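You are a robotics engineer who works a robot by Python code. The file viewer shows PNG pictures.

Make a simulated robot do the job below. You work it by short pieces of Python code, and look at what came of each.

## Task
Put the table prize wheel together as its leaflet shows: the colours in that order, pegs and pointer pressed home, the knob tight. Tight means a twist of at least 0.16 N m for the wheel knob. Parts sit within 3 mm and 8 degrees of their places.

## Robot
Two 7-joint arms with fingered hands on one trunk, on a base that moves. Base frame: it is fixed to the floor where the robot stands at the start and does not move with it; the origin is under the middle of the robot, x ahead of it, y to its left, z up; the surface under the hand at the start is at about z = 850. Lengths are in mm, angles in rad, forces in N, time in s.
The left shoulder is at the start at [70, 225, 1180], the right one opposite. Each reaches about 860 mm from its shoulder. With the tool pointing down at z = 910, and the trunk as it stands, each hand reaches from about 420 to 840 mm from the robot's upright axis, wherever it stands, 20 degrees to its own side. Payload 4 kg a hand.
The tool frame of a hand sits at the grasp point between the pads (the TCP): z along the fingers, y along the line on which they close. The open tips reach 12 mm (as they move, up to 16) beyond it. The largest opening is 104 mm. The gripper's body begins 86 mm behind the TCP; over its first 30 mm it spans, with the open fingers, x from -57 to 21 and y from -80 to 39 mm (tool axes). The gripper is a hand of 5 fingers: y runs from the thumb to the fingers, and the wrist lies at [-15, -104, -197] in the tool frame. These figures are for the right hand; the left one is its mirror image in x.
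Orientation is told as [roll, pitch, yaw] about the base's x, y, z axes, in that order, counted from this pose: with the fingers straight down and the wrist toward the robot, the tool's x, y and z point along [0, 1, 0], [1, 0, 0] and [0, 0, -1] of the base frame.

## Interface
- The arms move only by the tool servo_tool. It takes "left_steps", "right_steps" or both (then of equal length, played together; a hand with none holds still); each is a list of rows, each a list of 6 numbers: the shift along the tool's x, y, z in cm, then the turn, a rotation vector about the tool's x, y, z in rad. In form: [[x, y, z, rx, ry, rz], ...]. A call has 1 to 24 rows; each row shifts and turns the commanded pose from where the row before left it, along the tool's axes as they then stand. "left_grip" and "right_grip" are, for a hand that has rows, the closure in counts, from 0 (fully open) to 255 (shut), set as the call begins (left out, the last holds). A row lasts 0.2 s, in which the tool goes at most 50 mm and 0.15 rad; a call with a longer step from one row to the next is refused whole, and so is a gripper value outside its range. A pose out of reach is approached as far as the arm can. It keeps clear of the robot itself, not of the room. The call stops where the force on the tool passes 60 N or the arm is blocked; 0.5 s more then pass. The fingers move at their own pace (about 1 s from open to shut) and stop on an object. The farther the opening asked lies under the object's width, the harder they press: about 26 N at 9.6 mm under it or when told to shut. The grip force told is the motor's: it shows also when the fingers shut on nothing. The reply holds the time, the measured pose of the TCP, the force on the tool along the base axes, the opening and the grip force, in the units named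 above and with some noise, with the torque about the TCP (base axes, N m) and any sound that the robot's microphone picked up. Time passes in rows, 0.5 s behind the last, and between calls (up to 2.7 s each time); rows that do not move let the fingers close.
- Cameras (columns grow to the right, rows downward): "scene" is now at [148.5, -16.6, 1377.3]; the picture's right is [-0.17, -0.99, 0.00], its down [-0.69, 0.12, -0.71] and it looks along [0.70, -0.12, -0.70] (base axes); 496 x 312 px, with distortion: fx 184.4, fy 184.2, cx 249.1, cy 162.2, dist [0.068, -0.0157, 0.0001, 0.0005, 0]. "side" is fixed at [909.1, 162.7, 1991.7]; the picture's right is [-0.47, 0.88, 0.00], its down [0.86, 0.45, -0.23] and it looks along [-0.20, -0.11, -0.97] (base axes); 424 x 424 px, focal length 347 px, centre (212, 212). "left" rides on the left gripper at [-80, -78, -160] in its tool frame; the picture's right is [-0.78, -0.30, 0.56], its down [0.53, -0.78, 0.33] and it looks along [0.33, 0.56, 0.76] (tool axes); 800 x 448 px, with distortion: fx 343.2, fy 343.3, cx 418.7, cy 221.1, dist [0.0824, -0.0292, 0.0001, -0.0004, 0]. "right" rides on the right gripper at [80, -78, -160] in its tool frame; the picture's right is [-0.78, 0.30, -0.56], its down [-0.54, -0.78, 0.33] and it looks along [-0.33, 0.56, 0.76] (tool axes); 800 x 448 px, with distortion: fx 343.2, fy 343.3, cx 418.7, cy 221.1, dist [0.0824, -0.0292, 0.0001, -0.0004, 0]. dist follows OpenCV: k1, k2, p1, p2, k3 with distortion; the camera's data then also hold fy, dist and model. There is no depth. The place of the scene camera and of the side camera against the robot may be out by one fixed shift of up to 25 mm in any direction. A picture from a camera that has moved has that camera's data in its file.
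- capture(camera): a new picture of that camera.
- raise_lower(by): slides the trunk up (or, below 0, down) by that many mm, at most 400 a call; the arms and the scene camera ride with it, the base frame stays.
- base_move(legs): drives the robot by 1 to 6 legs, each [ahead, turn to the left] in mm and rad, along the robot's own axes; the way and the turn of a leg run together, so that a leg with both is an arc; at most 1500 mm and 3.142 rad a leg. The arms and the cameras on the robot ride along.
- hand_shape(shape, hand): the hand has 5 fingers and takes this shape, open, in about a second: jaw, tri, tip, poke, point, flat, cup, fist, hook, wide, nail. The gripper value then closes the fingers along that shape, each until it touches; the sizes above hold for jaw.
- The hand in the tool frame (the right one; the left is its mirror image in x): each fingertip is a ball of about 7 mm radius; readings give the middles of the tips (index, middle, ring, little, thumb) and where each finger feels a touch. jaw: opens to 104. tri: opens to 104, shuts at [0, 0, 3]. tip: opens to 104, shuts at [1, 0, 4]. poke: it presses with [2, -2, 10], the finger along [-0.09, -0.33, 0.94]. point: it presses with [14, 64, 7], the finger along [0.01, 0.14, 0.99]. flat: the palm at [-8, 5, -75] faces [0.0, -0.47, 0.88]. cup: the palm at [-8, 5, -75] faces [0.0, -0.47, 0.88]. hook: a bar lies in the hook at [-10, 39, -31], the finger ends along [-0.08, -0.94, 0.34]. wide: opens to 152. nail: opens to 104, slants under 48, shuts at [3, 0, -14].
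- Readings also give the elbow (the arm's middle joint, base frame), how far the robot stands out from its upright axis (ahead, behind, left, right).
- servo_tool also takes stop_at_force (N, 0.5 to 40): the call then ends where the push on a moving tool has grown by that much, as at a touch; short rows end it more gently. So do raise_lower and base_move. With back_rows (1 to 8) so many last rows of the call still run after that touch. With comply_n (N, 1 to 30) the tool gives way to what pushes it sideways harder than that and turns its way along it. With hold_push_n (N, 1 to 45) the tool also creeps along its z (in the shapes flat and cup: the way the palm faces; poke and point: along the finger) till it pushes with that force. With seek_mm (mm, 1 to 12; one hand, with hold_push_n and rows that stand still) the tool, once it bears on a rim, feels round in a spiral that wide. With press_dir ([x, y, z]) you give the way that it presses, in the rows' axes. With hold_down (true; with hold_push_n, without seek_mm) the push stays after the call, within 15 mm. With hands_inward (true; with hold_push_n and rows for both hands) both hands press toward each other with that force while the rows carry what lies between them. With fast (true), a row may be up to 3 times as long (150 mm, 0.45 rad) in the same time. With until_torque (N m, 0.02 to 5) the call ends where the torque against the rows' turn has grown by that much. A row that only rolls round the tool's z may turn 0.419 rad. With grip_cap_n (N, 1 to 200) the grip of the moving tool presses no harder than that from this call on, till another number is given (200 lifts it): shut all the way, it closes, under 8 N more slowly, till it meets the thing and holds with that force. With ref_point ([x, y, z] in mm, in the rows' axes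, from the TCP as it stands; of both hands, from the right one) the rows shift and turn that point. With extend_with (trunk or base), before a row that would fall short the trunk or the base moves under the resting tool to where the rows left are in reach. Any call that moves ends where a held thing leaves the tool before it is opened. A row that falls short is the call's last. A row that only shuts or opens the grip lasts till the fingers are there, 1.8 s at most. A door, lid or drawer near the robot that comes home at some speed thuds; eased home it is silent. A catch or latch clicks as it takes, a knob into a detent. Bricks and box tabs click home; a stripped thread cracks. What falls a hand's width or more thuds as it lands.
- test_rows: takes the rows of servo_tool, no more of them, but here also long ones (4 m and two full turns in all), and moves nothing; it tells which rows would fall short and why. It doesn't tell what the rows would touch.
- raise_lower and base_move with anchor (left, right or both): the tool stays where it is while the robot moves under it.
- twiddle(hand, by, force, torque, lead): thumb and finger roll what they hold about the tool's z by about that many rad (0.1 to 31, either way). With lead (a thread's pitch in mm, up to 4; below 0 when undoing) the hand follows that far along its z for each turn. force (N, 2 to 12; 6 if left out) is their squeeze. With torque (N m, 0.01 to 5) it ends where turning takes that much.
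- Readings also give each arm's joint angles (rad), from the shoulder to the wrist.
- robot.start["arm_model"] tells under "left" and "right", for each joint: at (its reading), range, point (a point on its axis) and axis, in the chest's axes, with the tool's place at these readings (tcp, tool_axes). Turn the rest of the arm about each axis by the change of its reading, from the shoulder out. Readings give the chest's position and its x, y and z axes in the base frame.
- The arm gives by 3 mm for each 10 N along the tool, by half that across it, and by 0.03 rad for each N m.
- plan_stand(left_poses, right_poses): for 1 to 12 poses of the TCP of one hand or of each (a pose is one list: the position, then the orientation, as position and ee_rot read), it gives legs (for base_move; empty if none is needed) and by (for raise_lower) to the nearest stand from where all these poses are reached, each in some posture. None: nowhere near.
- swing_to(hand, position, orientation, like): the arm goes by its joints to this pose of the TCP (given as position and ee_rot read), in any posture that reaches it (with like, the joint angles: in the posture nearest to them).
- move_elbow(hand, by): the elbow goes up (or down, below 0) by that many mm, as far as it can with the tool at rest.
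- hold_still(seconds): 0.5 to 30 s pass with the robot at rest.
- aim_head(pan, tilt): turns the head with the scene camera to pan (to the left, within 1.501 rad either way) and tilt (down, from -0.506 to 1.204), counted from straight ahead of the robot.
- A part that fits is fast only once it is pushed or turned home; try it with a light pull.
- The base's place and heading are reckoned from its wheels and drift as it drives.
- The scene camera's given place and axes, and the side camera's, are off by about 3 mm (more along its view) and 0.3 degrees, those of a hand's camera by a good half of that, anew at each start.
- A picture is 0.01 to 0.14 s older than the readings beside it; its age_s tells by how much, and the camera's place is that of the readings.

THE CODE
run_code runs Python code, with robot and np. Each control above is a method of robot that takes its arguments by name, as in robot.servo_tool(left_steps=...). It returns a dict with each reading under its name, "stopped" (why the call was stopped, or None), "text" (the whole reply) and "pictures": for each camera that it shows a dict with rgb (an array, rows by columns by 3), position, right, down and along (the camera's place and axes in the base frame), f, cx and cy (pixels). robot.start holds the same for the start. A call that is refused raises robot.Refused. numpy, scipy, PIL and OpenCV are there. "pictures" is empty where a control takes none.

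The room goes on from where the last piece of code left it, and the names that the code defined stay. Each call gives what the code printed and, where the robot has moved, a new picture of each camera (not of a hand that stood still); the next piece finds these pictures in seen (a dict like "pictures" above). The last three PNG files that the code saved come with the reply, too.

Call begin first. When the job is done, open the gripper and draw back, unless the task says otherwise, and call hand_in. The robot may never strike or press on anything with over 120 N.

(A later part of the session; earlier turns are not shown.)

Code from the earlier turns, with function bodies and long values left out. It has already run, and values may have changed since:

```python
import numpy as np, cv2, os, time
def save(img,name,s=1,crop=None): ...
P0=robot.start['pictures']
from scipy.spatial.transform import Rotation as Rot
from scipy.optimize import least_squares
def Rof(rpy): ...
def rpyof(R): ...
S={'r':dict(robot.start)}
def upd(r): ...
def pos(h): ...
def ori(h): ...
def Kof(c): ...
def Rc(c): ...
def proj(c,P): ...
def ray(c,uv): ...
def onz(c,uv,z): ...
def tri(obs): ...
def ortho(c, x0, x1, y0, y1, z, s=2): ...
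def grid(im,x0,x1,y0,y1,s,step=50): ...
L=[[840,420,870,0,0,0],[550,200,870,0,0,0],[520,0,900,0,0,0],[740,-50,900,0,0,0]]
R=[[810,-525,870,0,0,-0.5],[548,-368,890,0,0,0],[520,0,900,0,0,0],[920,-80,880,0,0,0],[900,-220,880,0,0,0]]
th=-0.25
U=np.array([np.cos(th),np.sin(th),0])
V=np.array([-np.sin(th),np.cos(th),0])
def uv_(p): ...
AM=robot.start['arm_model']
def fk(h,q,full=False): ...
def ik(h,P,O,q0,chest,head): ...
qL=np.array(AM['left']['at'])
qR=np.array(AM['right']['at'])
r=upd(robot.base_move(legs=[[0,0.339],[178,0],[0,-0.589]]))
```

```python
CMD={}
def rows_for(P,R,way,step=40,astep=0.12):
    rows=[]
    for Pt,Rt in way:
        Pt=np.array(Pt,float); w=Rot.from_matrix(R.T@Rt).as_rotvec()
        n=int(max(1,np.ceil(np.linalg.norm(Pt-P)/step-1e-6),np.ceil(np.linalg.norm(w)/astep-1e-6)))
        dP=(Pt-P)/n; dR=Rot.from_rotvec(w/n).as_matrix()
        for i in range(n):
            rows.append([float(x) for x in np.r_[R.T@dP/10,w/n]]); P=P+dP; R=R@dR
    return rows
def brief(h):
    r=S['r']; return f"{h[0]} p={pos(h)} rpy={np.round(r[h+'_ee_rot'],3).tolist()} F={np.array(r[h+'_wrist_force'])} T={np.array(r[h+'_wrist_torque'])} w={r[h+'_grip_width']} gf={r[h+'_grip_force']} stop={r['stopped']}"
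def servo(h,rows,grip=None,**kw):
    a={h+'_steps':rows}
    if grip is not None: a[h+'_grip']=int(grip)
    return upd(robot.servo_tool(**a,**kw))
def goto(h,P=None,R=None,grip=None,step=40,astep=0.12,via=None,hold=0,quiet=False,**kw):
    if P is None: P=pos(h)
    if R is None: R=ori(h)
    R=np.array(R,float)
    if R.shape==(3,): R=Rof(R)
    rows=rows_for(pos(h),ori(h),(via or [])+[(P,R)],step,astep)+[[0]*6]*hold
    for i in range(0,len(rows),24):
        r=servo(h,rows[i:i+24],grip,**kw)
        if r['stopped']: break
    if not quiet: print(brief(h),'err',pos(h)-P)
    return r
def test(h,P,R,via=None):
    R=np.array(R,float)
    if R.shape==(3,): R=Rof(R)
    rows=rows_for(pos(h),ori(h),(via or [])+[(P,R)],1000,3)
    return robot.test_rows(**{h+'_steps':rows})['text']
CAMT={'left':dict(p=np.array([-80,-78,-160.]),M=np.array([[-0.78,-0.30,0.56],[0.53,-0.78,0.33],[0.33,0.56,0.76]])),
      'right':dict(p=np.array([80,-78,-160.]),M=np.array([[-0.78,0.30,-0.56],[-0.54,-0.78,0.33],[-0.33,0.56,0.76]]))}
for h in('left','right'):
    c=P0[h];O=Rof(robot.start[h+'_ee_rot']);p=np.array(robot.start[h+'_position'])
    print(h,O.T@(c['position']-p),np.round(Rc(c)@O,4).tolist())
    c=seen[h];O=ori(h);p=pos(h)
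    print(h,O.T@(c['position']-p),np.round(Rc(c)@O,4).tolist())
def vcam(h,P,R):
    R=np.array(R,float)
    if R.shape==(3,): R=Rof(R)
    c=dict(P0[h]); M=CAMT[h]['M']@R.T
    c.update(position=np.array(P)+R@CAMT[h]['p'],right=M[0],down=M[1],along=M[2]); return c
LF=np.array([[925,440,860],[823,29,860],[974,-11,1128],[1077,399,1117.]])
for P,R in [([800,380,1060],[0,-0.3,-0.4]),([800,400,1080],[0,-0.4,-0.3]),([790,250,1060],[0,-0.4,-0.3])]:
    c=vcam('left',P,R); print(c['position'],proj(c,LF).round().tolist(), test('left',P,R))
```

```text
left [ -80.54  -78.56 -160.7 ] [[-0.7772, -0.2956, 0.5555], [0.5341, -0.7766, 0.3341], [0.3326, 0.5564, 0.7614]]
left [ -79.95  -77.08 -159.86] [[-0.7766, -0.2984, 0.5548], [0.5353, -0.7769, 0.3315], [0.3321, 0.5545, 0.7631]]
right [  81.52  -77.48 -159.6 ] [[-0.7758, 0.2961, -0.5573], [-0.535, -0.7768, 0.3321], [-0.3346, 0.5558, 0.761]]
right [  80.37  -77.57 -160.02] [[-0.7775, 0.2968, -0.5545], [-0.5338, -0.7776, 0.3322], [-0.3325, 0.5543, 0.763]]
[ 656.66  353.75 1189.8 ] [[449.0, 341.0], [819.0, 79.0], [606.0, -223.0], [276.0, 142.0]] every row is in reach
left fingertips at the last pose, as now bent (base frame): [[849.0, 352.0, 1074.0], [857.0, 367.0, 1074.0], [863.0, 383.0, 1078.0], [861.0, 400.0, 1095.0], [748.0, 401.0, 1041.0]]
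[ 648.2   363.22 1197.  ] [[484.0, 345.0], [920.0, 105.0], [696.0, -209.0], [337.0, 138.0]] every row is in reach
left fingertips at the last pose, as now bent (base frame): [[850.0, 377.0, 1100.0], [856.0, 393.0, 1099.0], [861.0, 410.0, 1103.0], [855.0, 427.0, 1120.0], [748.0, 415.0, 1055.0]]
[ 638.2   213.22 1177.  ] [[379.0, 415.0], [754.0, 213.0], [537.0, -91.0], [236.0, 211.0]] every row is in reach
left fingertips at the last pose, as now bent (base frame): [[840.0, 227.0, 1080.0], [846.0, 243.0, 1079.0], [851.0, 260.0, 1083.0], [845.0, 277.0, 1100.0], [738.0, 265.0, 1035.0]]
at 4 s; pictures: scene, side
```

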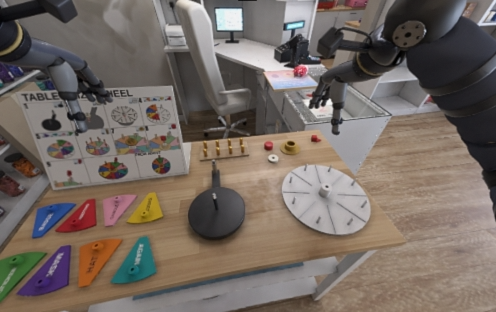

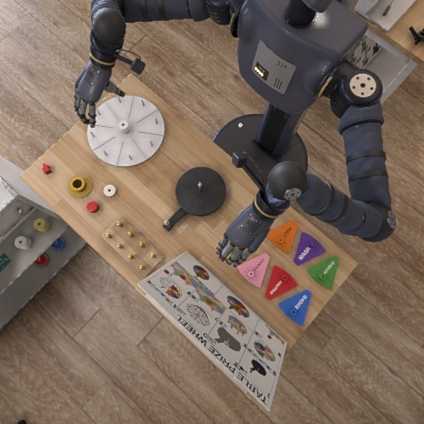

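```python
upd(robot.hand_shape(shape='fist',hand='left'))
def rect(c,Q,s=3.2):
    a=Q[3];ex=Q[2]-Q[3];ey=Q[0]-Q[3];W=np.linalg.norm(ex);H=np.linalg.norm(ey)
    u,v=np.meshgrid(np.linspace(-.03,1.03,int(W*s)),np.linspace(-.03,1.03,int(H*s)))
    P=a+u.ravel()[:,None]*ex+v.ravel()[:,None]*ey
    uv=proj(c,P).reshape(u.shape+(2,)).astype(np.float32)
    return cv2.remap(c['rgb'],uv[...,0],uv[...,1],cv2.INTER_CUBIC)
LV=[]
for P,R in [([830,230,1110],[0,-0.5,-0.2]),([880,400,1120],[0,-0.5,-0.1])]:
    goto('left',P,R,hold=2)
    c=robot.capture(camera='left')['pictures']['left']; LV.append(c)
    save(rect(c,LF),f'leaf{len(LV)}.png')
for i in range(3):
    r=robot.capture(camera='left'); c=r['pictures']['left']; print(c['position'],np.round(c['along'],4),r.get('left_position'),r.get('left_ee_rot'),r.get('clock'))
```

```text
l p=[ 830.4  230.2 1108.1] rpy=[-0.001, -0.498, -0.201] F=[ 0.5  0.4 -0.6] T=[0.02 0.   0.02] w=0.0 gf=0.0 stop=None err [ 0.4  0.2 -1.9]
l p=[ 879.1  398.5 1121.3] rpy=[-0.003, -0.499, -0.098] F=[ 0.7 -1.3 -0.7] T=[-0.02  0.01 -0.02] w=0.0 gf=0.0 stop=None err [-0.9 -1.5  1.3]
[ 725.9  333.  1223.8] [ 0.88  0.24 -0.4 ] None None None
[ 725.9  333.  1223.8] [ 0.88  0.24 -0.4 ] None None None
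[ 725.9  333.  1223.8] [ 0.88  0.24 -0.4 ] None None None
at 9 s; pictures: scene, left, side, leaf1.png, leaf2.png
```

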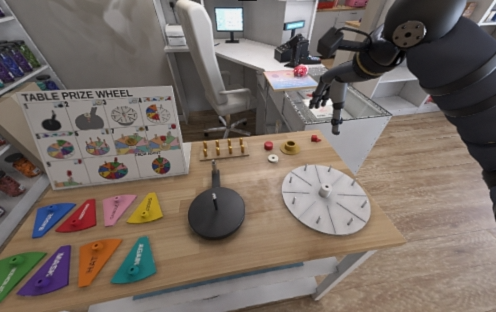

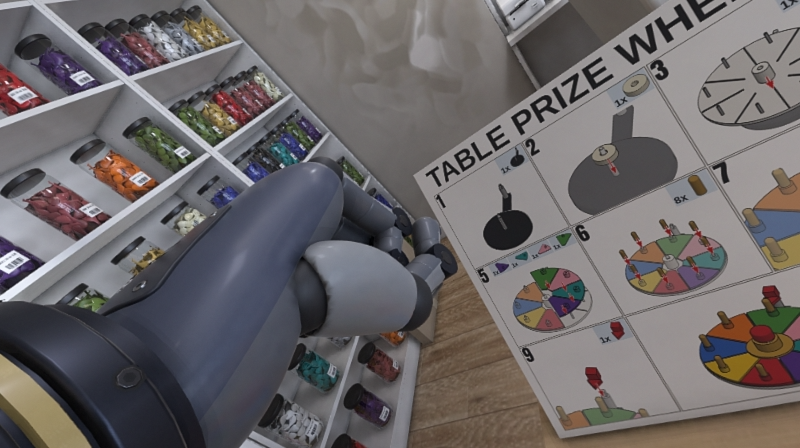

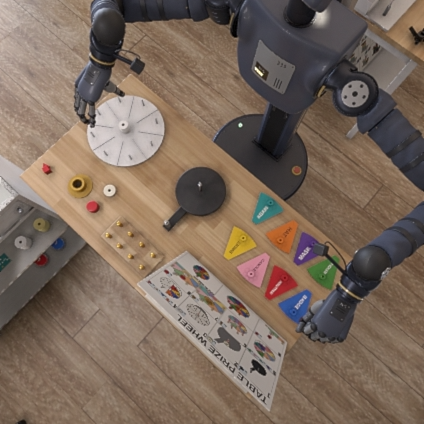

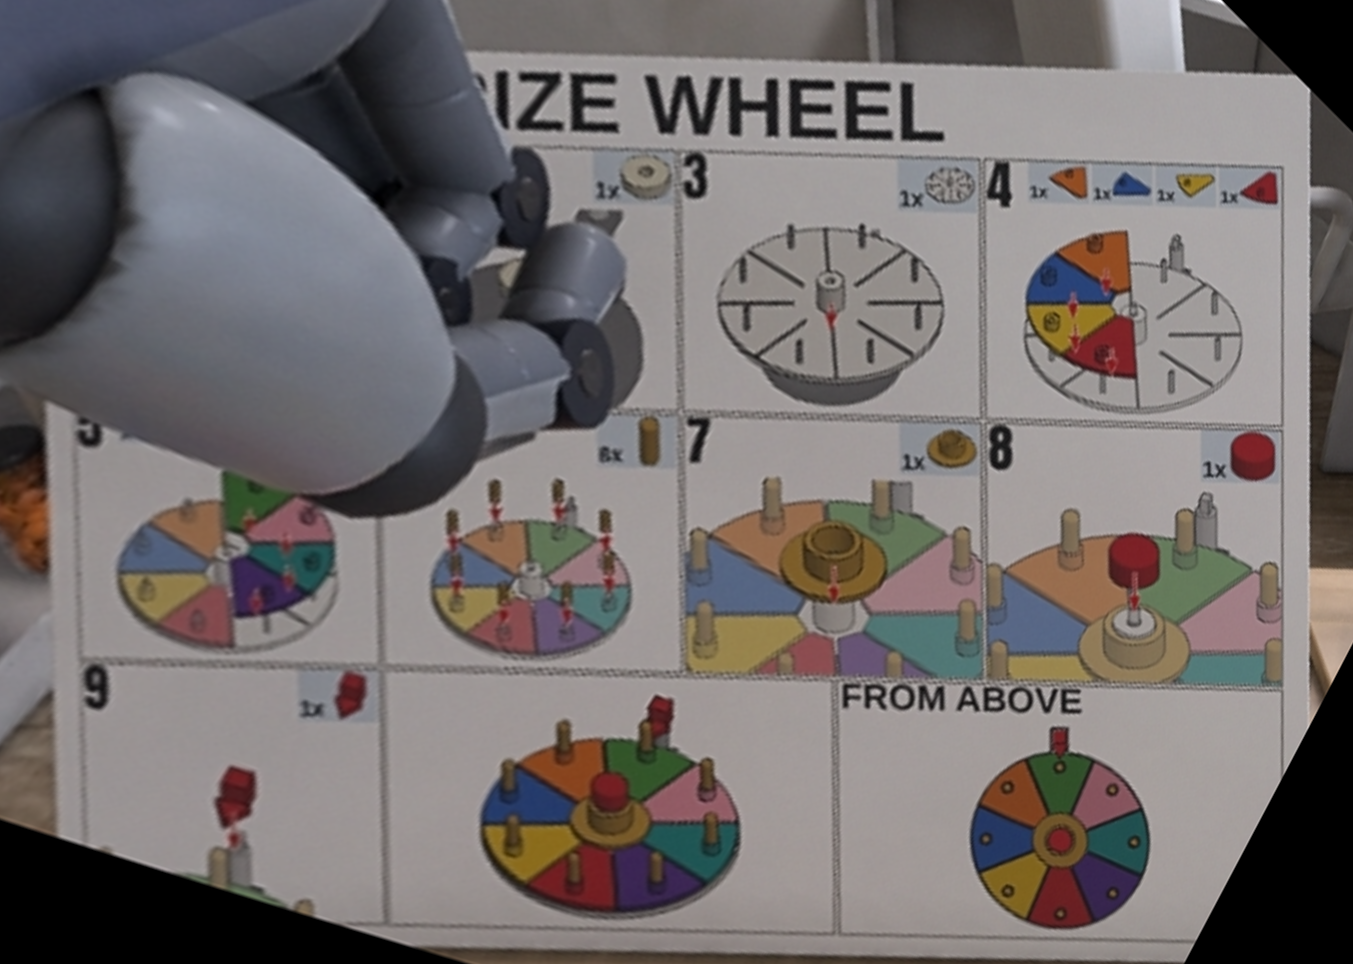

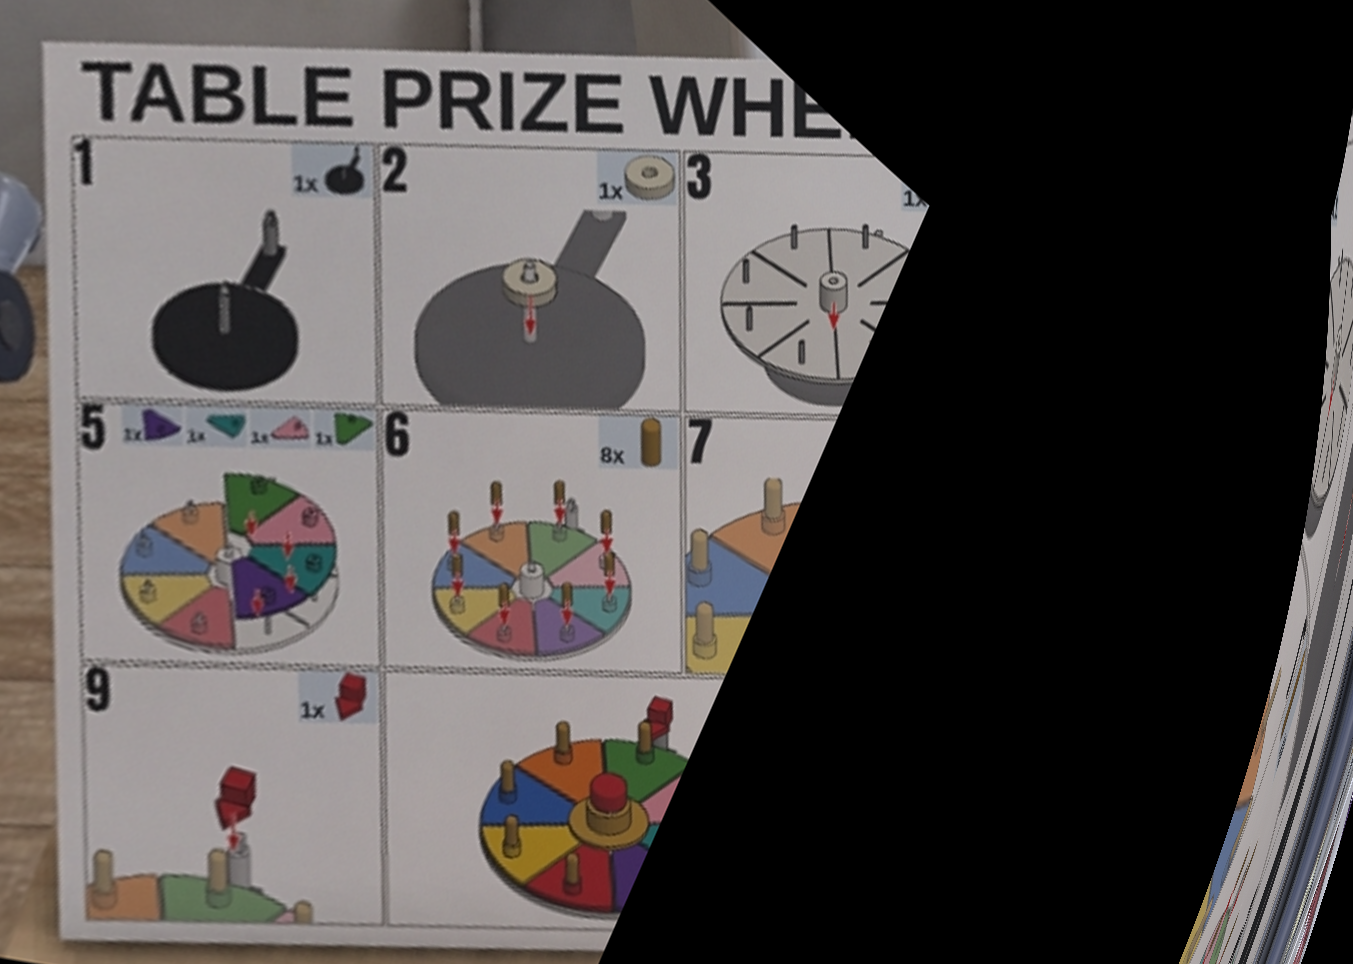

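```python
np.set_printoptions(precision=3)
goto('left',[720,330,1060],[0,0,-0.25],hold=2)
upd(robot.hand_shape(shape='tip',hand='left'))
upd(robot.hand_shape(shape='tip',hand='right'))
for i in range(6):
    r=upd(robot.hold_still(seconds=0.5)); c=robot.capture(camera='left')['pictures']['left']
    print(c['position'],np.round(c['along'],4).tolist(),r['left_position'],r['left_ee_rot'],r['left_wrist_force'])
print(r['text'])
```

```text
l p=[ 721.1  332.7 1060.3] rpy=[0.002, -0.006, -0.245] F=[0.1 0.3 0.3] T=[-0.02 -0.01  0.  ] w=0.0 gf=0.1 stop=None err [1.1 2.7 0.3]
[ 626.   273.5 1219.3] [0.6251, 0.1885, -0.7575] [721.5, 332.6, 1060.5] [0.001, -0.006, -0.245] [-0.1, -0.2, 0.7]
[ 626.   273.5 1219.3] [0.6251, 0.1885, -0.7575] [721.5, 332.6, 1060.5] [0.001, -0.006, -0.245] [0.0, -0.3, 0.1]
[ 626.   273.5 1219.3] [0.6251, 0.1885, -0.7575] [721.5, 332.6, 1060.5] [0.001, -0.006, -0.247] [-0.5, 0.1, -0.7]
[ 626.   273.5 1219.3] [0.6251, 0.1885, -0.7575] [721.5, 332.6, 1060.5] [0.001, -0.006, -0.247] [0.1, 0.4, -0.5]
[ 626.   273.5 1219.3] [0.6251, 0.1885, -0.7575] [721.5, 332.6, 1060.5] [0.001, -0.006, -0.245] [-0.4, -0.6, -0.3]
[ 626.   273.5 1219.3] [0.6251, 0.1885, -0.7575] [721.5, 332.6, 1060.5] [0.001, -0.006, -0.247] [-0.4, -0.3, -0.7]
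clock: 17.3
left_position: [721.5, 332.6, 1060.5]
left_ee_rot: [0.001, -0.006, -0.247]
left_wrist_force: [-0.4, -0.3, -0.7]
left_mean force: [-0.34, 0.16, 0.24]
left_wrist_torque: [-0.02, 0.04, 0.01]
left_grip_width: 97.3
left_grip_force: 0.1
left_shape: tip
left_fingertips: [[-1.2, 58.0, 2.4], [9.2, -3.2, -46.7], [25.1, -6.9, -56.2], [36.4, -7.9, -61.2], [-0.6, -58.6, 1.9]]
left_joint angles: [0.962, 1.555, -0.695, 2.101, 1.353, -1.251, 0.574]
left_elbow: [399.0, 575.3, 1180.4]
right_position: [604.6, -315.6, 1124.7]
right_ee_rot: [-0.003, -0.001, -0.247]
right_wrist_force: [0.3, 0.7, 1.0]
right_mean force: [-0.29, 0.07, 0.44]
right_wrist_torque: [0.01, 0.0, -0.03]
right_grip_width: 97.8
right_grip_force: 0.0
right_shape: tip
right_fingertips: [[-0.2, 57.8, 1.9], [-9.4, -3.2, -46.9], [-25.4, -7.4, -55.7], [-36.8, -8.8, -62.0], [1.0, -59.6, 1.7]]
right_joint angles: [1.264, 0.922, -0.677, 2.044, -2.019, 1.838, -2.33]
right_elbow: [321.5, -469.7, 1130.3]
trunk travel left (down, up): [-675.0, 265.0]
robot x, y, heading: [169.7, 63.1, -0.249]
stands out: [578.0, 270.0, 621.0, 561.0]
chest position: [172.9, 60.9, 1179.7]
chest axes: [[0.9693, -0.2458, -0.0001], [0.2458, 0.9693, -0.0001], [0.0001, 0.0, 1.0]]
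head pan, tilt: [-0.168, 0.775]
at 18 s; pictures: scene, right, left, side
```

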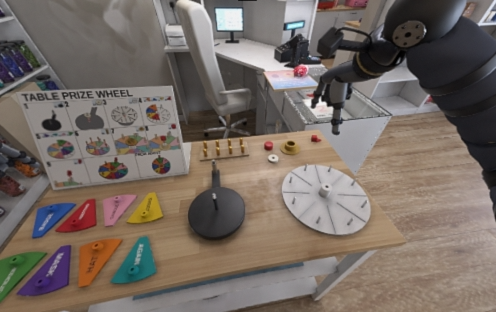

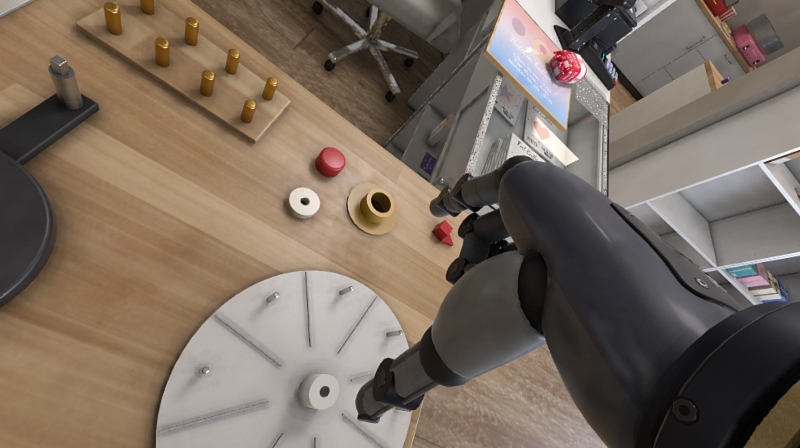

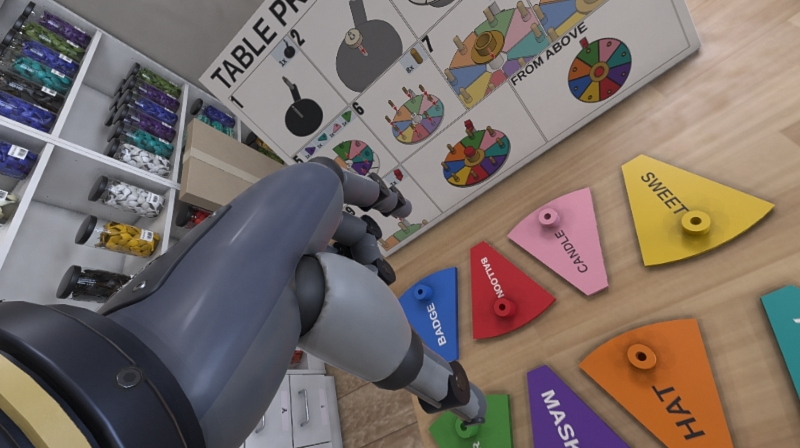

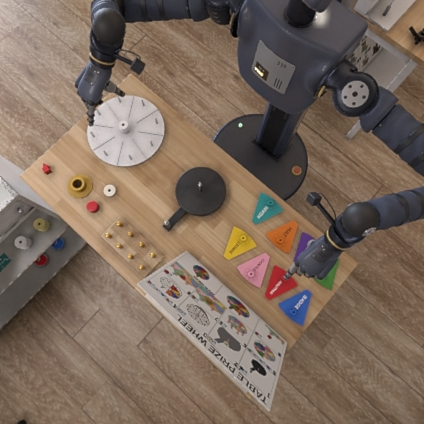

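```python
VIEWS=[]
def snap(h,r=None):
    c=dict(robot.capture(camera=h)['pictures'][h]); c['hand']=h; c['tp']=pos(h); c['tR']=ori(h); c['q']=np.array(S['r'][h+'_joint angles']); c['chest']=np.array(S['r']['chest position']); VIEWS.append(c); return c
poses=[([640,360,1050],[0,0,-0.25]),([720,450,1020],[0,0,-0.6]),([660,260,1020],[0,0,0.3]),([740,380,1020],[0,0.1,-1.0]),([700,380,1030],[0.35,0.2,-0.5]),
       ([720,300,1030],[-0.3,0.3,-0.3]),([680,200,1040],[0,0.0,-0.7]),([680,80,1050],[0,0.0,-1.0]),([720,120,1040],[0.1,0.25,-1.2]),([620,100,1050],[0,-0.2,-0.5]),([640,300,1060],[0,0,-0.25])]
for P,R in poses:
    t=test('left',P,R)
    if not t.startswith('every'): print(P,R,t); continue
    goto('left',P,R,hold=3); snap('left')
def mosaic(ims,cols=3,s=0.6):
    ims=[cv2.resize(i,None,fx=s,fy=s,interpolation=cv2.INTER_AREA if s<1 else cv2.INTER_CUBIC) for i in ims]
    while len(ims)%cols: ims.append(np.zeros_like(ims[0]))
    return np.vstack([np.hstack(ims[i:i+cols]) for i in range(0,len(ims),cols)])
save(mosaic([v['rgb'] for v in VIEWS]),'m.png')
```

```text
l p=[ 639.4  357.8 1050.9] rpy=[0.004, 0.004, -0.248] F=[ 0.4 -0.5 -0.6] T=[0.   0.02 0.  ] w=97.3 gf=0.0 stop=None err [-0.6 -2.2  0.9]
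l p=[ 721.2  452.5 1020.4] rpy=[-0.001, -0.004, -0.605] F=[ 0.1 -0.4 -0.2] T=[-0.02  0.02 -0.05] w=97.3 gf=0.1 stop=None err [1.2 2.5 0.4]
l p=[ 658.8  258.8 1018.2] rpy=[0.002, 0.0, 0.302] F=[-0.5  0.1  0. ] T=[0.02 0.02 0.03] w=97.3 gf=0.0 stop=None err [-1.2 -1.2 -1.8]
l p=[ 739.6  379.8 1019.3] rpy=[-0.002, 0.095, -1.006] F=[-0.7  0.4  0.6] T=[-0.01 -0.01 -0.06] w=97.3 gf=0.0 stop=None err [-0.4 -0.2 -0.7]
l p=[ 701.6  380.7 1030.2] rpy=[0.355, 0.208, -0.496] F=[-0.7 -0.6  0. ] T=[-0.01  0.02  0.  ] w=97.3 gf=0.1 stop=None err [1.6 0.7 0.2]
l p=[ 718.8  299.5 1031.6] rpy=[-0.302, 0.299, -0.3] F=[-0.9  0.1  1.1] T=[-0.01  0.03 -0.02] w=97.3 gf=0.1 stop=None err [-1.2 -0.5  1.6]
l p=[ 679.8  198.4 1039.6] rpy=[0.001, -0.002, -0.698] F=[0.3 0.5 0.7] T=[ 0.   -0.03  0.01] w=97.3 gf=0.1 stop=None err [-0.2 -1.6 -0.4]
l p=[ 678.9   78.8 1048.7] rpy=[0.003, -0.002, -0.999] F=[-0.6 -0.6  0.3] T=[ 0.01 -0.04 -0.01] w=97.3 gf=0.2 stop=None err [-1.1 -1.2 -1.3]
l p=[ 720.4  120.8 1040.4] rpy=[0.098, 0.252, -1.203] F=[ 0.1  0.8 -0.5] T=[-0.03  0.01  0.01] w=97.3 gf=0.0 stop=None err [0.4 0.8 0.4]
[620, 100, 1050] [0, -0.2, -0.5] left hand would fall short: row 1 (row 1: joint 4 at its end (1 is at the shoulder); short by 7.0 mm and 0.052 rad; the last pose is in reach with the trunk moved by -50.0 mm; with extend_with the robot looks for a place from which the rows are in reach)
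left fingertips at the last pose, as now bent (base frame): [[671.0, 73.0, 1060.0], [615.0, 115.0, 1096.0], [617.0, 132.0, 1104.0], [621.0, 143.0, 1110.0], [571.0, 129.0, 1037.0]]
l p=[ 640.4  302.2 1059.7] rpy=[0.003, 0.003, -0.252] F=[-1.5  0.4 -0.7] T=[0.01 0.03 0.  ] w=97.3 gf=0.0 stop=None err [ 0.4  2.2 -0.3]
at 43 s; pictures: scene, left, side, m.png
```

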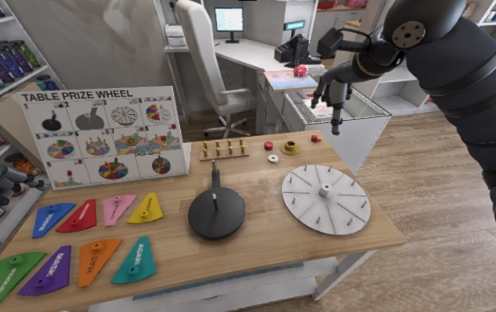

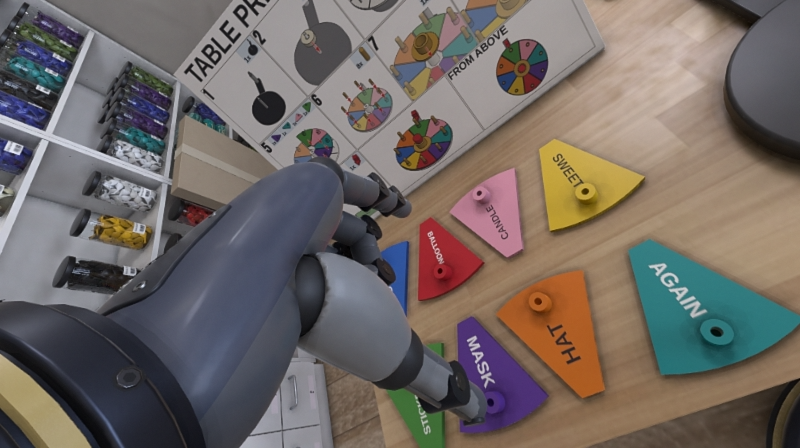

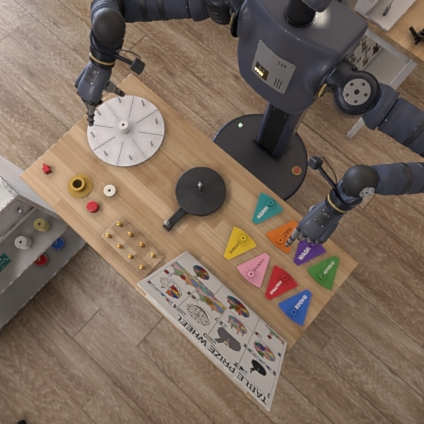

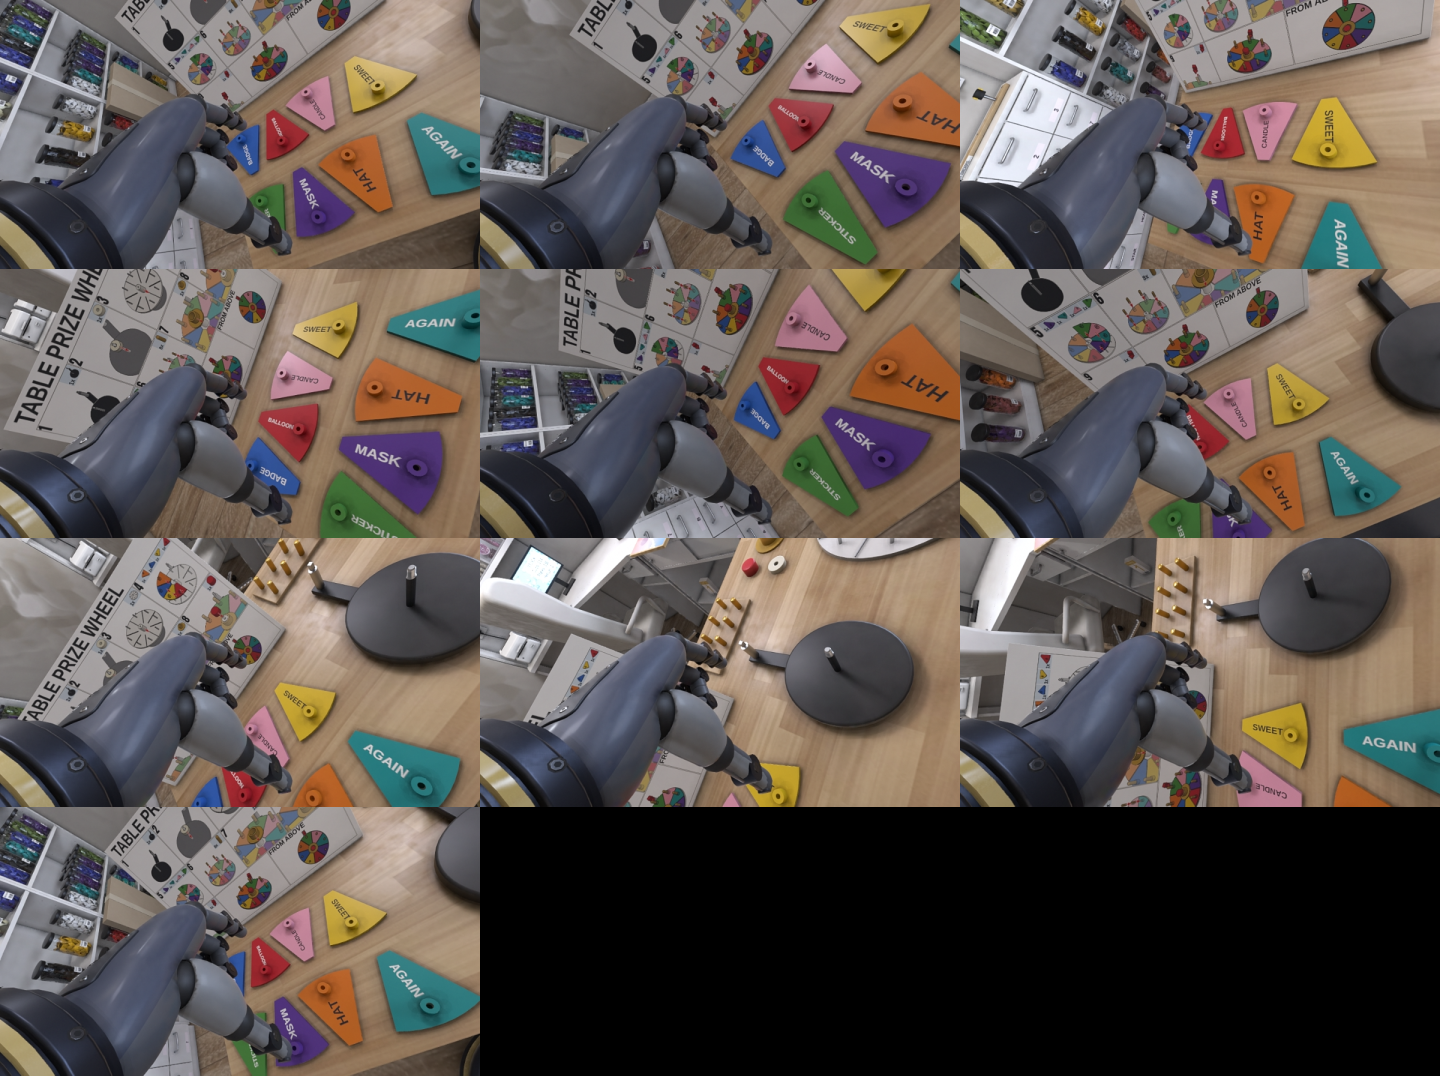

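```python
nL=len(VIEWS)
poses=[([600,-400,1060],[0,0,-0.25]),([700,-440,1030],[0,0,0.2]),([760,-420,1000],[0,0.1,-0.5]),([780,-320,1020],[-0.3,0.2,-0.2]),([720,-300,1040],[0.3,0.3,0.3]),
       ([640,-330,1050],[0,0.2,-0.7]),([700,-220,1040],[0,0,0.3]),([810,-200,1030],[0,0,0.1]),([700,-120,1060],[0,0.1,0.6]),([720,-40,1070],[0,0.0,0.7]),([640,-140,1060],[-0.2,0,0.1]),([620,-280,1060],[0,0,-0.25])]
for P,R in poses:
    t=test('right',P,R)
    if not t.startswith('every'): print(P,R,t); continue
    goto('right',P,R,hold=3); snap('right')
save(mosaic([v['rgb'] for v in VIEWS[nL:]]),'m.png')
```

```text
r p=[ 600.5 -400.8 1059.8] rpy=[-0.003, -0.001, -0.247] F=[0.7 0.3 0. ] T=[-0.02  0.01 -0.03] w=97.8 gf=0.0 stop=None err [ 0.5 -0.8 -0.2]
[700, -440, 1030] [0, 0, 0.2] right hand would fall short: row 1 (row 1: joint 7 at its end (1 is at the shoulder); short by 34.0 mm and 0.14 rad; another posture of the arm reaches the last pose; with extend_with the robot looks for a place from which the rows are in reach)
right fingertips at the last pose, as now bent (base frame): [[756.0, -429.0, 1028.0], [697.0, -450.0, 1077.0], [697.0, -466.0, 1085.0], [699.0, -477.0, 1091.0], [641.0, -452.0, 1028.0]]
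r p=[ 759.3 -418.7 1000.9] rpy=[0.007, 0.106, -0.499] F=[-0.7  1.2 -1.1] T=[ 0.02 -0.01  0.  ] w=97.8 gf=0.1 stop=None err [-0.7  1.3  0.9]
r p=[ 781.3 -323.3 1019.3] rpy=[-0.303, 0.197, -0.204] F=[0.  0.3 0.5] T=[-0.02  0.    0.01] w=97.8 gf=0.2 stop=None err [ 1.3 -3.3 -0.7]
[720, -300, 1040] [0.3, 0.3, 0.3] right hand would fall short: row 1 (row 1: joint 7 at its end (1 is at the shoulder); short by 7.0 mm and 0.07 rad; another posture of the arm reaches the last pose; with extend_with the robot looks for a place from which the rows are in reach)
right fingertips at the last pose, as now bent (base frame): [[772.0, -281.0, 1020.0], [735.0, -317.0, 1081.0], [738.0, -335.0, 1085.0], [742.0, -347.0, 1088.0], [664.0, -315.0, 1055.0]]
r p=[ 639.5 -329.2 1050.9] rpy=[0.003, 0.204, -0.699] F=[ 0.3 -0.1  0. ] T=[-0.02  0.03 -0.02] w=97.8 gf=0.1 stop=None err [-0.5  0.8  0.9]
r p=[ 700.6 -217.9 1040.6] rpy=[-0.004, 0.006, 0.3] F=[-0.7 -0.1  0.7] T=[ 0.01  0.   -0.03] w=97.8 gf=0.0 stop=None err [0.6 2.1 0.6]
r p=[ 810.5 -199.5 1028.2] rpy=[0.001, -0.003, 0.103] F=[ 0.  -0.1  0.2] T=[-0.01 -0.03  0.01] w=97.8 gf=0.2 stop=None err [ 0.5  0.5 -1.8]
r p=[ 700.  -122.4 1060. ] rpy=[0.003, 0.098, 0.592] F=[ 0.6 -0.5 -0.5] T=[ 0.04 -0.02  0.01] w=97.8 gf=0.1 stop=None err [ 0.  -2.4  0. ]
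r p=[ 718.8  -38.7 1071.2] rpy=[-0.001, 0.005, 0.706] F=[ 0.3 -0.3  0.1] T=[-0.02 -0.03  0.03] w=97.8 gf=0.1 stop=None err [-1.2  1.3  1.2]
r p=[ 640.8 -141.1 1057. ] rpy=[-0.201, -0.007, 0.093] F=[-0.1 -0.7 -0.2] T=[-0.02 -0.01  0.03] w=97.8 gf=0.0 stop=None err [ 0.8 -1.1 -3. ]
r p=[ 619.2 -277.3 1061.2] rpy=[-0.003, 0.0, -0.245] F=[0.4 0.4 0. ] T=[-0.01  0.   -0.03] w=97.8 gf=0.0 stop=None err [-0.8  2.7  1.2]
at 67 s; pictures: scene, right, side, m.png
```

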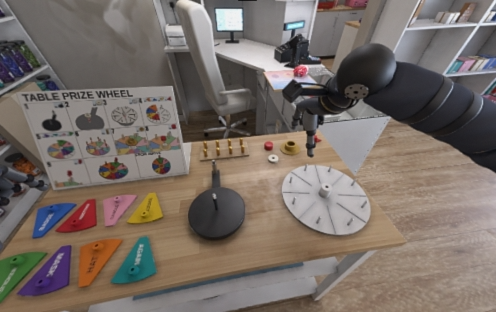

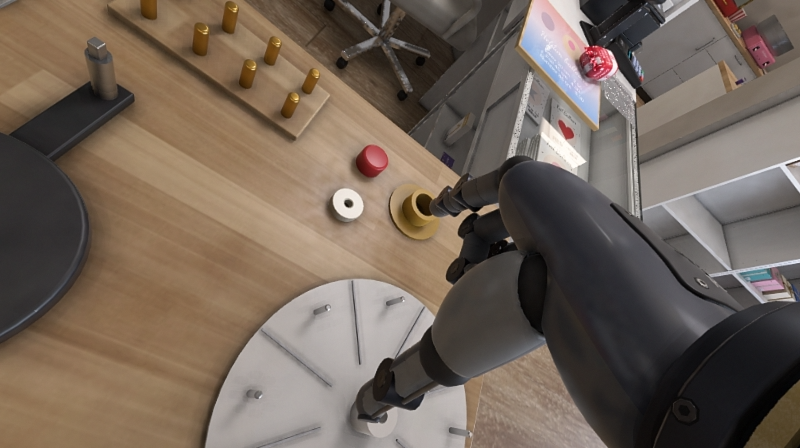

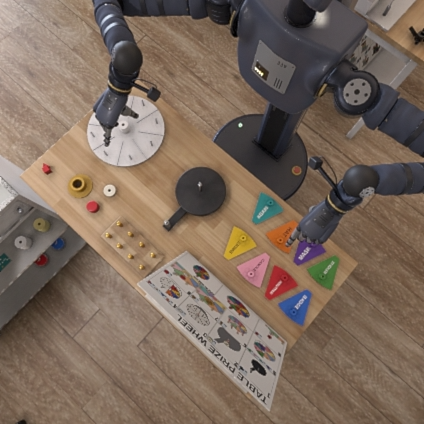

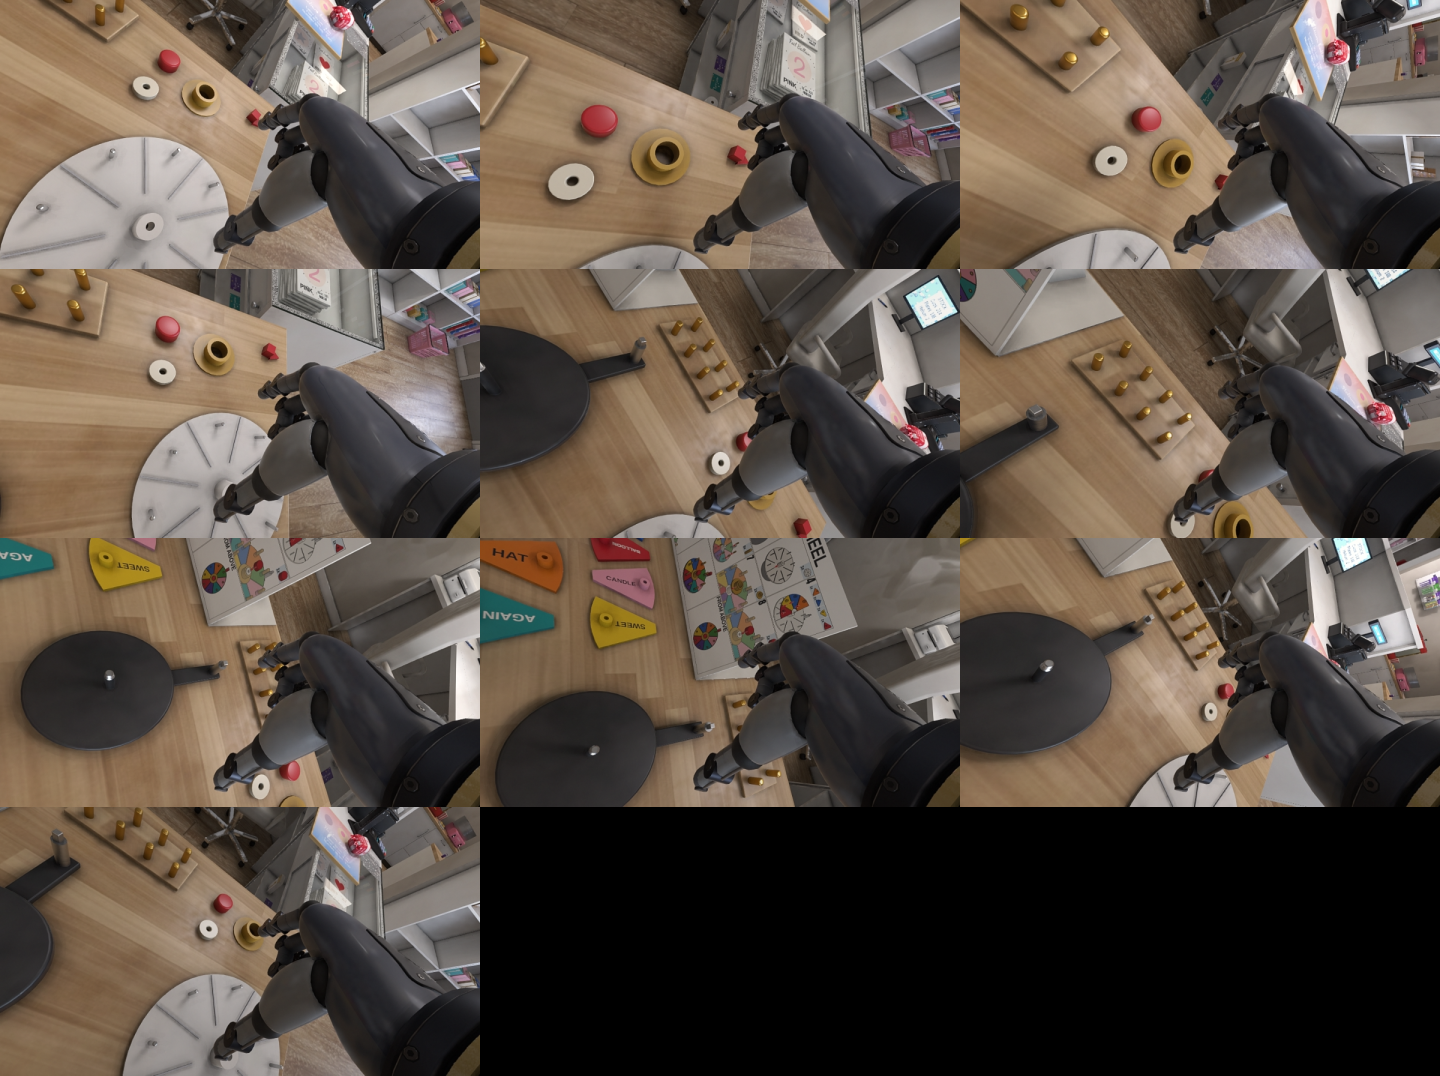

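```python
for h in('left','right'):
    vs=[v for v in VIEWS if v['hand']==h]
    ps=np.array([v['tR'].T@(v['position']-v['tp']) for v in vs]); Ms=np.array([Rc(v)@v['tR'] for v in vs])
    print(h,ps.mean(0),ps.std(0),np.round(Ms.mean(0),4).tolist(),Ms.std(0).max())
HM={'right':np.zeros((448,800),np.uint8)+255,'left':np.zeros((448,800),np.uint8)+255}
cv2.fillPoly(HM['right'],[np.array([(420,190),(510,145),(560,160),(640,205),(745,305),(800,290),(800,448),(560,448),(535,370),(470,390),(400,430),(345,430),(350,380),(420,320),(440,250)])],0)
cv2.fillPoly(HM['left'],[np.array([(420,200),(330,148),(280,160),(200,210),(95,305),(0,290),(0,448),(270,448),(305,365),(380,400),(450,430),(495,430),(490,380),(410,320),(400,250)])],0)
sift=cv2.SIFT_create(nfeatures=5000,contrastThreshold=0.012)
def feats(v):
    g=cv2.cvtColor(v['rgb'],cv2.COLOR_RGB2GRAY)
    g2=cv2.resize(g,None,fx=2,fy=2,interpolation=cv2.INTER_CUBIC)
    kp,d=sift.detectAndCompute(g2,cv2.resize(HM[v['hand']],None,fx=2,fy=2,interpolation=cv2.INTER_NEAREST))
    keep=[i for i,k in enumerate(kp) if k.size<24]
    uv=np.array([kp[i].pt for i in keep]); uv=(uv-0.25+0.5)/2-0.5
    d=d[keep]; d=np.sqrt(d/d.sum(1,keepdims=True))
    return uv,d.astype(np.float32)
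t0=time.time()
FE=[feats(v) for v in VIEWS]; print([len(f[0]) for f in FE],time.time()-t0)
def pairmatch(a,b,fa,fb,tol=0.012):
    ra=ray(a,fa[0]);rb=ray(b,fb[0]);t=b['position']-a['position']
    if np.linalg.norm(t)<25: return []
    D=2-2*fa[1]@fb[1].T
    j=D.argmin(1);i=np.arange(len(j));d1=D[i,j];ok=D.argmin(0)[j]==i
    D[i,j]=9;d2=D.min(1); ok&=d1<0.6*d2
    i=i[ok];j=j[ok]
    n=np.cross(t,ra[i]);n/=np.linalg.norm(n,axis=1)[:,None]
    e=np.abs((n*rb[j]).sum(1)); ok=e<tol
    return list(zip(i[ok],j[ok]))
par={}
def find(x):
    while par.setdefault(x,x)!=x: par[x]=par[par[x]]; x=par[x]
    return x
for a in range(len(VIEWS)):
    for b in range(a+1,len(VIEWS)):
        for i,j in pairmatch(VIEWS[a],VIEWS[b],FE[a],FE[b]): par[find((a,i))]=find((b,j))
TR={}
for x in list(par): TR.setdefault(find(x),[]).append(x)
tracks=[]
for t in TR.values():
    if len(t)<3 or len({a for a,_ in t})<len(t): continue
    obs=[(VIEWS[a],FE[a][0][i]) for a,i in t]; p,e=tri(obs)
    if np.abs(e).max()<5 and all((p-c['position'])@c['along']>100 for c,_ in obs): tracks.append((p,[(a,FE[a][0][i]) for a,i in t]))
print(len(tracks),np.bincount([a for p,t in tracks for a,_ in t]),time.time()-t0)
```

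```text
left [ -80.835  -77.065 -159.766] [0.858 1.03  0.791] [[-0.7763, -0.2954, 0.5569], [0.5345, -0.7768, 0.3331], [0.3342, 0.5562, 0.7609]] 0.0010560809066527785
right [  79.516  -76.945 -159.675] [0.929 0.964 0.758] [[-0.7763, 0.2956, -0.5568], [-0.5346, -0.7768, 0.3329], [-0.3341, 0.556, 0.7611]] 0.0014444880908883496
[4243, 3841, 4143, 3976, 4031, 4111, 3629, 2623, 1997, 4220, 3859, 3978, 3768, 3905, 2860, 3805, 2862, 3915, 3145, 3779] 35.25881028175354
2828 [1282  904  721  828 1033  738  499  276  404 1321  222  148  200   97  373  378  421  615  275  296] 120.607675075531
at 67 s; pictures: none, as the robot has not moved
```

```python
import scipy.sparse as sp, scipy.sparse.linalg as spl
def BA(views,tracks,sig_p=0.3,sig_r=0.0005,iters=12,use='cam',verbose=True):
    nv=len(views); X=np.array([p for p,_ in tracks]); nt=len(X)
    vi=np.array([a for p,t in tracks for a,_ in t]); pi=np.array([k for k,(p,t) in enumerate(tracks) for _ in t]); uv=np.array([u for p,t in tracks for _,u in t])
    K,d=Kof(views[0]); nrm=cv2.undistortPointsIter(uv.reshape(-1,1,2).astype(float),K,d,None,None,(3,50,1e-9)).reshape(-1,2)
    if use=='cam':
        Rn=np.array([Rc(v) for v in views]); Cn=np.array([v['position'] for v in views])
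    else:
        Rn=np.array([CAMT[v['hand']]['M']@v['tR'].T for v in views]); Cn=np.array([v['tp']+v['tR']@CAMT[v['hand']]['p'] for v in views])
    hi=np.array([0 if v['hand']=='left' else 1 for v in views])
    H=np.zeros((2,6)); E=np.zeros((nv,6)); f=343.2; pp=np.zeros((2,3))
    for it in range(iters):
        D=H[hi]+E; dR=Rot.from_rotvec(D[:,3:]).as_matrix()
        q0=np.einsum('nij,nj->ni',Rn[vi],X[pi]-Cn[vi])-D[vi,:3]
        q=np.einsum('nij,nj->ni',dR[vi],q0)
        r=(q[:,:2]/q[:,2:]-nrm)*f
        e=np.linalg.norm(r,axis=1); sc=max(0.3,2*0.6**it); w=1/np.sqrt(1+(e/sc)**2)/0.3
        Jq=np.zeros((len(q),2,3));Jq[:,0,0]=Jq[:,1,1]=f/q[:,2];Jq[:,0,2]=-f*q[:,0]/q[:,2]**2;Jq[:,1,2]=-f*q[:,1]/q[:,2]**2
        JX=Jq@dR[vi]@Rn[vi]; Jt=-Jq@dR[vi]
        sk=np.zeros((len(q),3,3));sk[:,0,1]=q[:,2];sk[:,0,2]=-q[:,1];sk[:,1,0]=-q[:,2];sk[:,1,2]=q[:,0];sk[:,2,0]=q[:,1];sk[:,2,1]=-q[:,0]
        Jc=np.concatenate([Jt,Jq@sk],2)
        n=len(q); rows=np.arange(2*n).reshape(n,2,1)
        def blk(J,c0):
            cols=c0[:,None,None]+np.arange(J.shape[2])[None,None,:]
            return (J*w[:,None,None]).ravel(),np.broadcast_to(rows,J.shape).ravel(),np.broadcast_to(cols,J.shape).ravel()
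        B=[blk(Jc,hi[vi]*6),blk(Jc,12+vi*6),blk(JX,12+nv*6+pi*3)]
        N=12+nv*6+nt*3
        J=sp.csr_matrix((np.concatenate([b[0] for b in B]),(np.concatenate([b[1] for b in B]),np.concatenate([b[2] for b in B]))),shape=(2*n,N))
        pw=np.r_[np.tile([1/2.]*3+[1/0.004]*3,2),np.tile([1/sig_p]*3+[1/sig_r]*3,nv),np.full(nt*3,1e-4)]**2
        x=np.r_[H.ravel(),E.ravel(),np.zeros(nt*3)]
        A=(J.T@J+sp.diags(pw)).tocsc(); g=J.T@(r*w[:,None]).ravel()+pw*x
        m=12+nv*6
        Vb=np.zeros((nt,3,3)); np.add.at(Vb,pi,np.einsum('nki,nkj->nij',JX,JX)*(w**2)[:,None,None]); Vb+=np.eye(3)*1e-6
        Vi=sp.bsr_matrix((np.linalg.inv(Vb),np.arange(nt),np.arange(nt+1)))
        W=A[:m,m:]; WV=W@Vi; Sx=A[:m,:m].toarray()-(WV@W.T).toarray()
        dc=-np.linalg.solve(Sx,g[:m]-WV@g[m:]); dX=-(Vi@(g[m:]+W.T@dc))
        H+=dc[:12].reshape(2,6);E+=dc[12:].reshape(nv,6);X=X+dX.reshape(-1,3)
    sd=np.sqrt(np.diag(np.linalg.inv(Sx)))[:12].reshape(2,6)
    if verbose: print('med',np.median(e).round(3),'H',H*[1,1,1,1000,1000,1000],'sd',sd*[1,1,1,1000,1000,1000],'E rms',E.std(0)*[1,1,1,1000,1000,1000],sep='\n')
    return H,E,X,e
for h,sg in(('left',-1),('right',1)):
    M=np.array([[-0.7763,0.2955*sg,-0.5568*sg],[-0.5346*sg,-0.7768,0.333],[-0.3341*sg,0.5561,0.761]]);u_,_,v_=np.linalg.svd(M)
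    CAMT[h]=dict(p=np.array([80.*sg,-77.5,-160]),M=u_@v_)
t0=time.time()
H,E,X,e=BA(VIEWS,tracks,0.01,0.00002)
H,E,X,e=BA(VIEWS,tracks,0.7,0.001); print(E*[1,1,1,1000,1000,1000])
H2,E2,X2,e2=BA(VIEWS,tracks,0.7,0.001,use='tcp'); print(time.time()-t0)
```

```text
med
0.297
H
[[-0.15   1.209  0.591 -4.73   0.525 -3.627]
 [-2.529  2.831 -0.733  3.277 -1.301 -1.526]]
sd
[[0.057 0.046 0.052 0.1   0.122 0.091]
 [0.083 0.082 0.069 0.153 0.141 0.122]]
E rms
[0.023 0.026 0.01  0.048 0.056 0.013]
med
0.129
H
[[ 0.065  0.703  0.812 -3.622  2.188 -1.268]
 [-2.202  1.08  -1.14   1.971 -0.949  0.469]]
sd
[[0.586 0.474 0.753 0.668 0.644 0.816]
 [0.657 0.468 0.717 0.729 0.621 0.796]]
E rms
[0.46  0.637 0.635 0.655 0.608 0.742]
[[ 0.451 -0.734  0.27   0.401 -0.265 -0.046]
 [-0.504 -0.     0.598 -1.338  0.29  -1.233]
 [-0.257 -0.693 -1.303  0.887  0.749 -0.376]
 [-0.394 -0.626 -0.845 -0.514 -0.779 -0.076]
 [ 0.773  0.415  0.709  0.606 -0.654  0.485]
 [ 0.063  0.293 -0.118 -0.634 -0.353 -0.148]
 [-0.509  0.746 -0.291  0.013  0.627  0.253]
 [ 0.899 -0.89   0.698 -0.297  0.254  0.134]
 [-0.342  1.189  0.303  0.336  0.229  0.439]
 [-0.173  0.386  0.078  0.314  0.038  0.488]
 [ 0.371 -1.166  0.039  0.823  0.463 -0.873]
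 [ 0.233  0.202 -0.143  0.011  0.174  1.928]
 [-0.303 -0.451  0.099 -1.242 -0.22   0.147]
 [ 0.691 -0.22   0.257 -0.159  0.634 -0.832]
 [-0.21  -0.359 -0.061 -0.198  0.535 -0.036]
 [-0.345  0.315 -0.01   0.366  0.195  1.304]
 [-0.837 -0.192  0.458 -0.076 -0.046 -0.094]
 [-0.209  0.722  0.479 -0.296 -0.842 -1.236]
 [ 0.073  0.266  0.536  1.341 -1.665 -0.377]
 [ 0.267  1.015 -1.793 -0.447  0.712  0.098]]
med
0.129
H
[[ 0.049 -0.127 -0.805 -3.035  3.025 -0.353]
 [-0.89   0.617 -1.85   0.864 -0.777  1.432]]
sd
[[0.585 0.473 0.752 0.668 0.643 0.815]
 [0.656 0.468 0.715 0.728 0.622 0.796]]
E rms
[0.58  0.435 0.579 0.825 0.984 0.86 ]
6.385795593261719
at 67 s; pictures: none, as the robot has not moved
```

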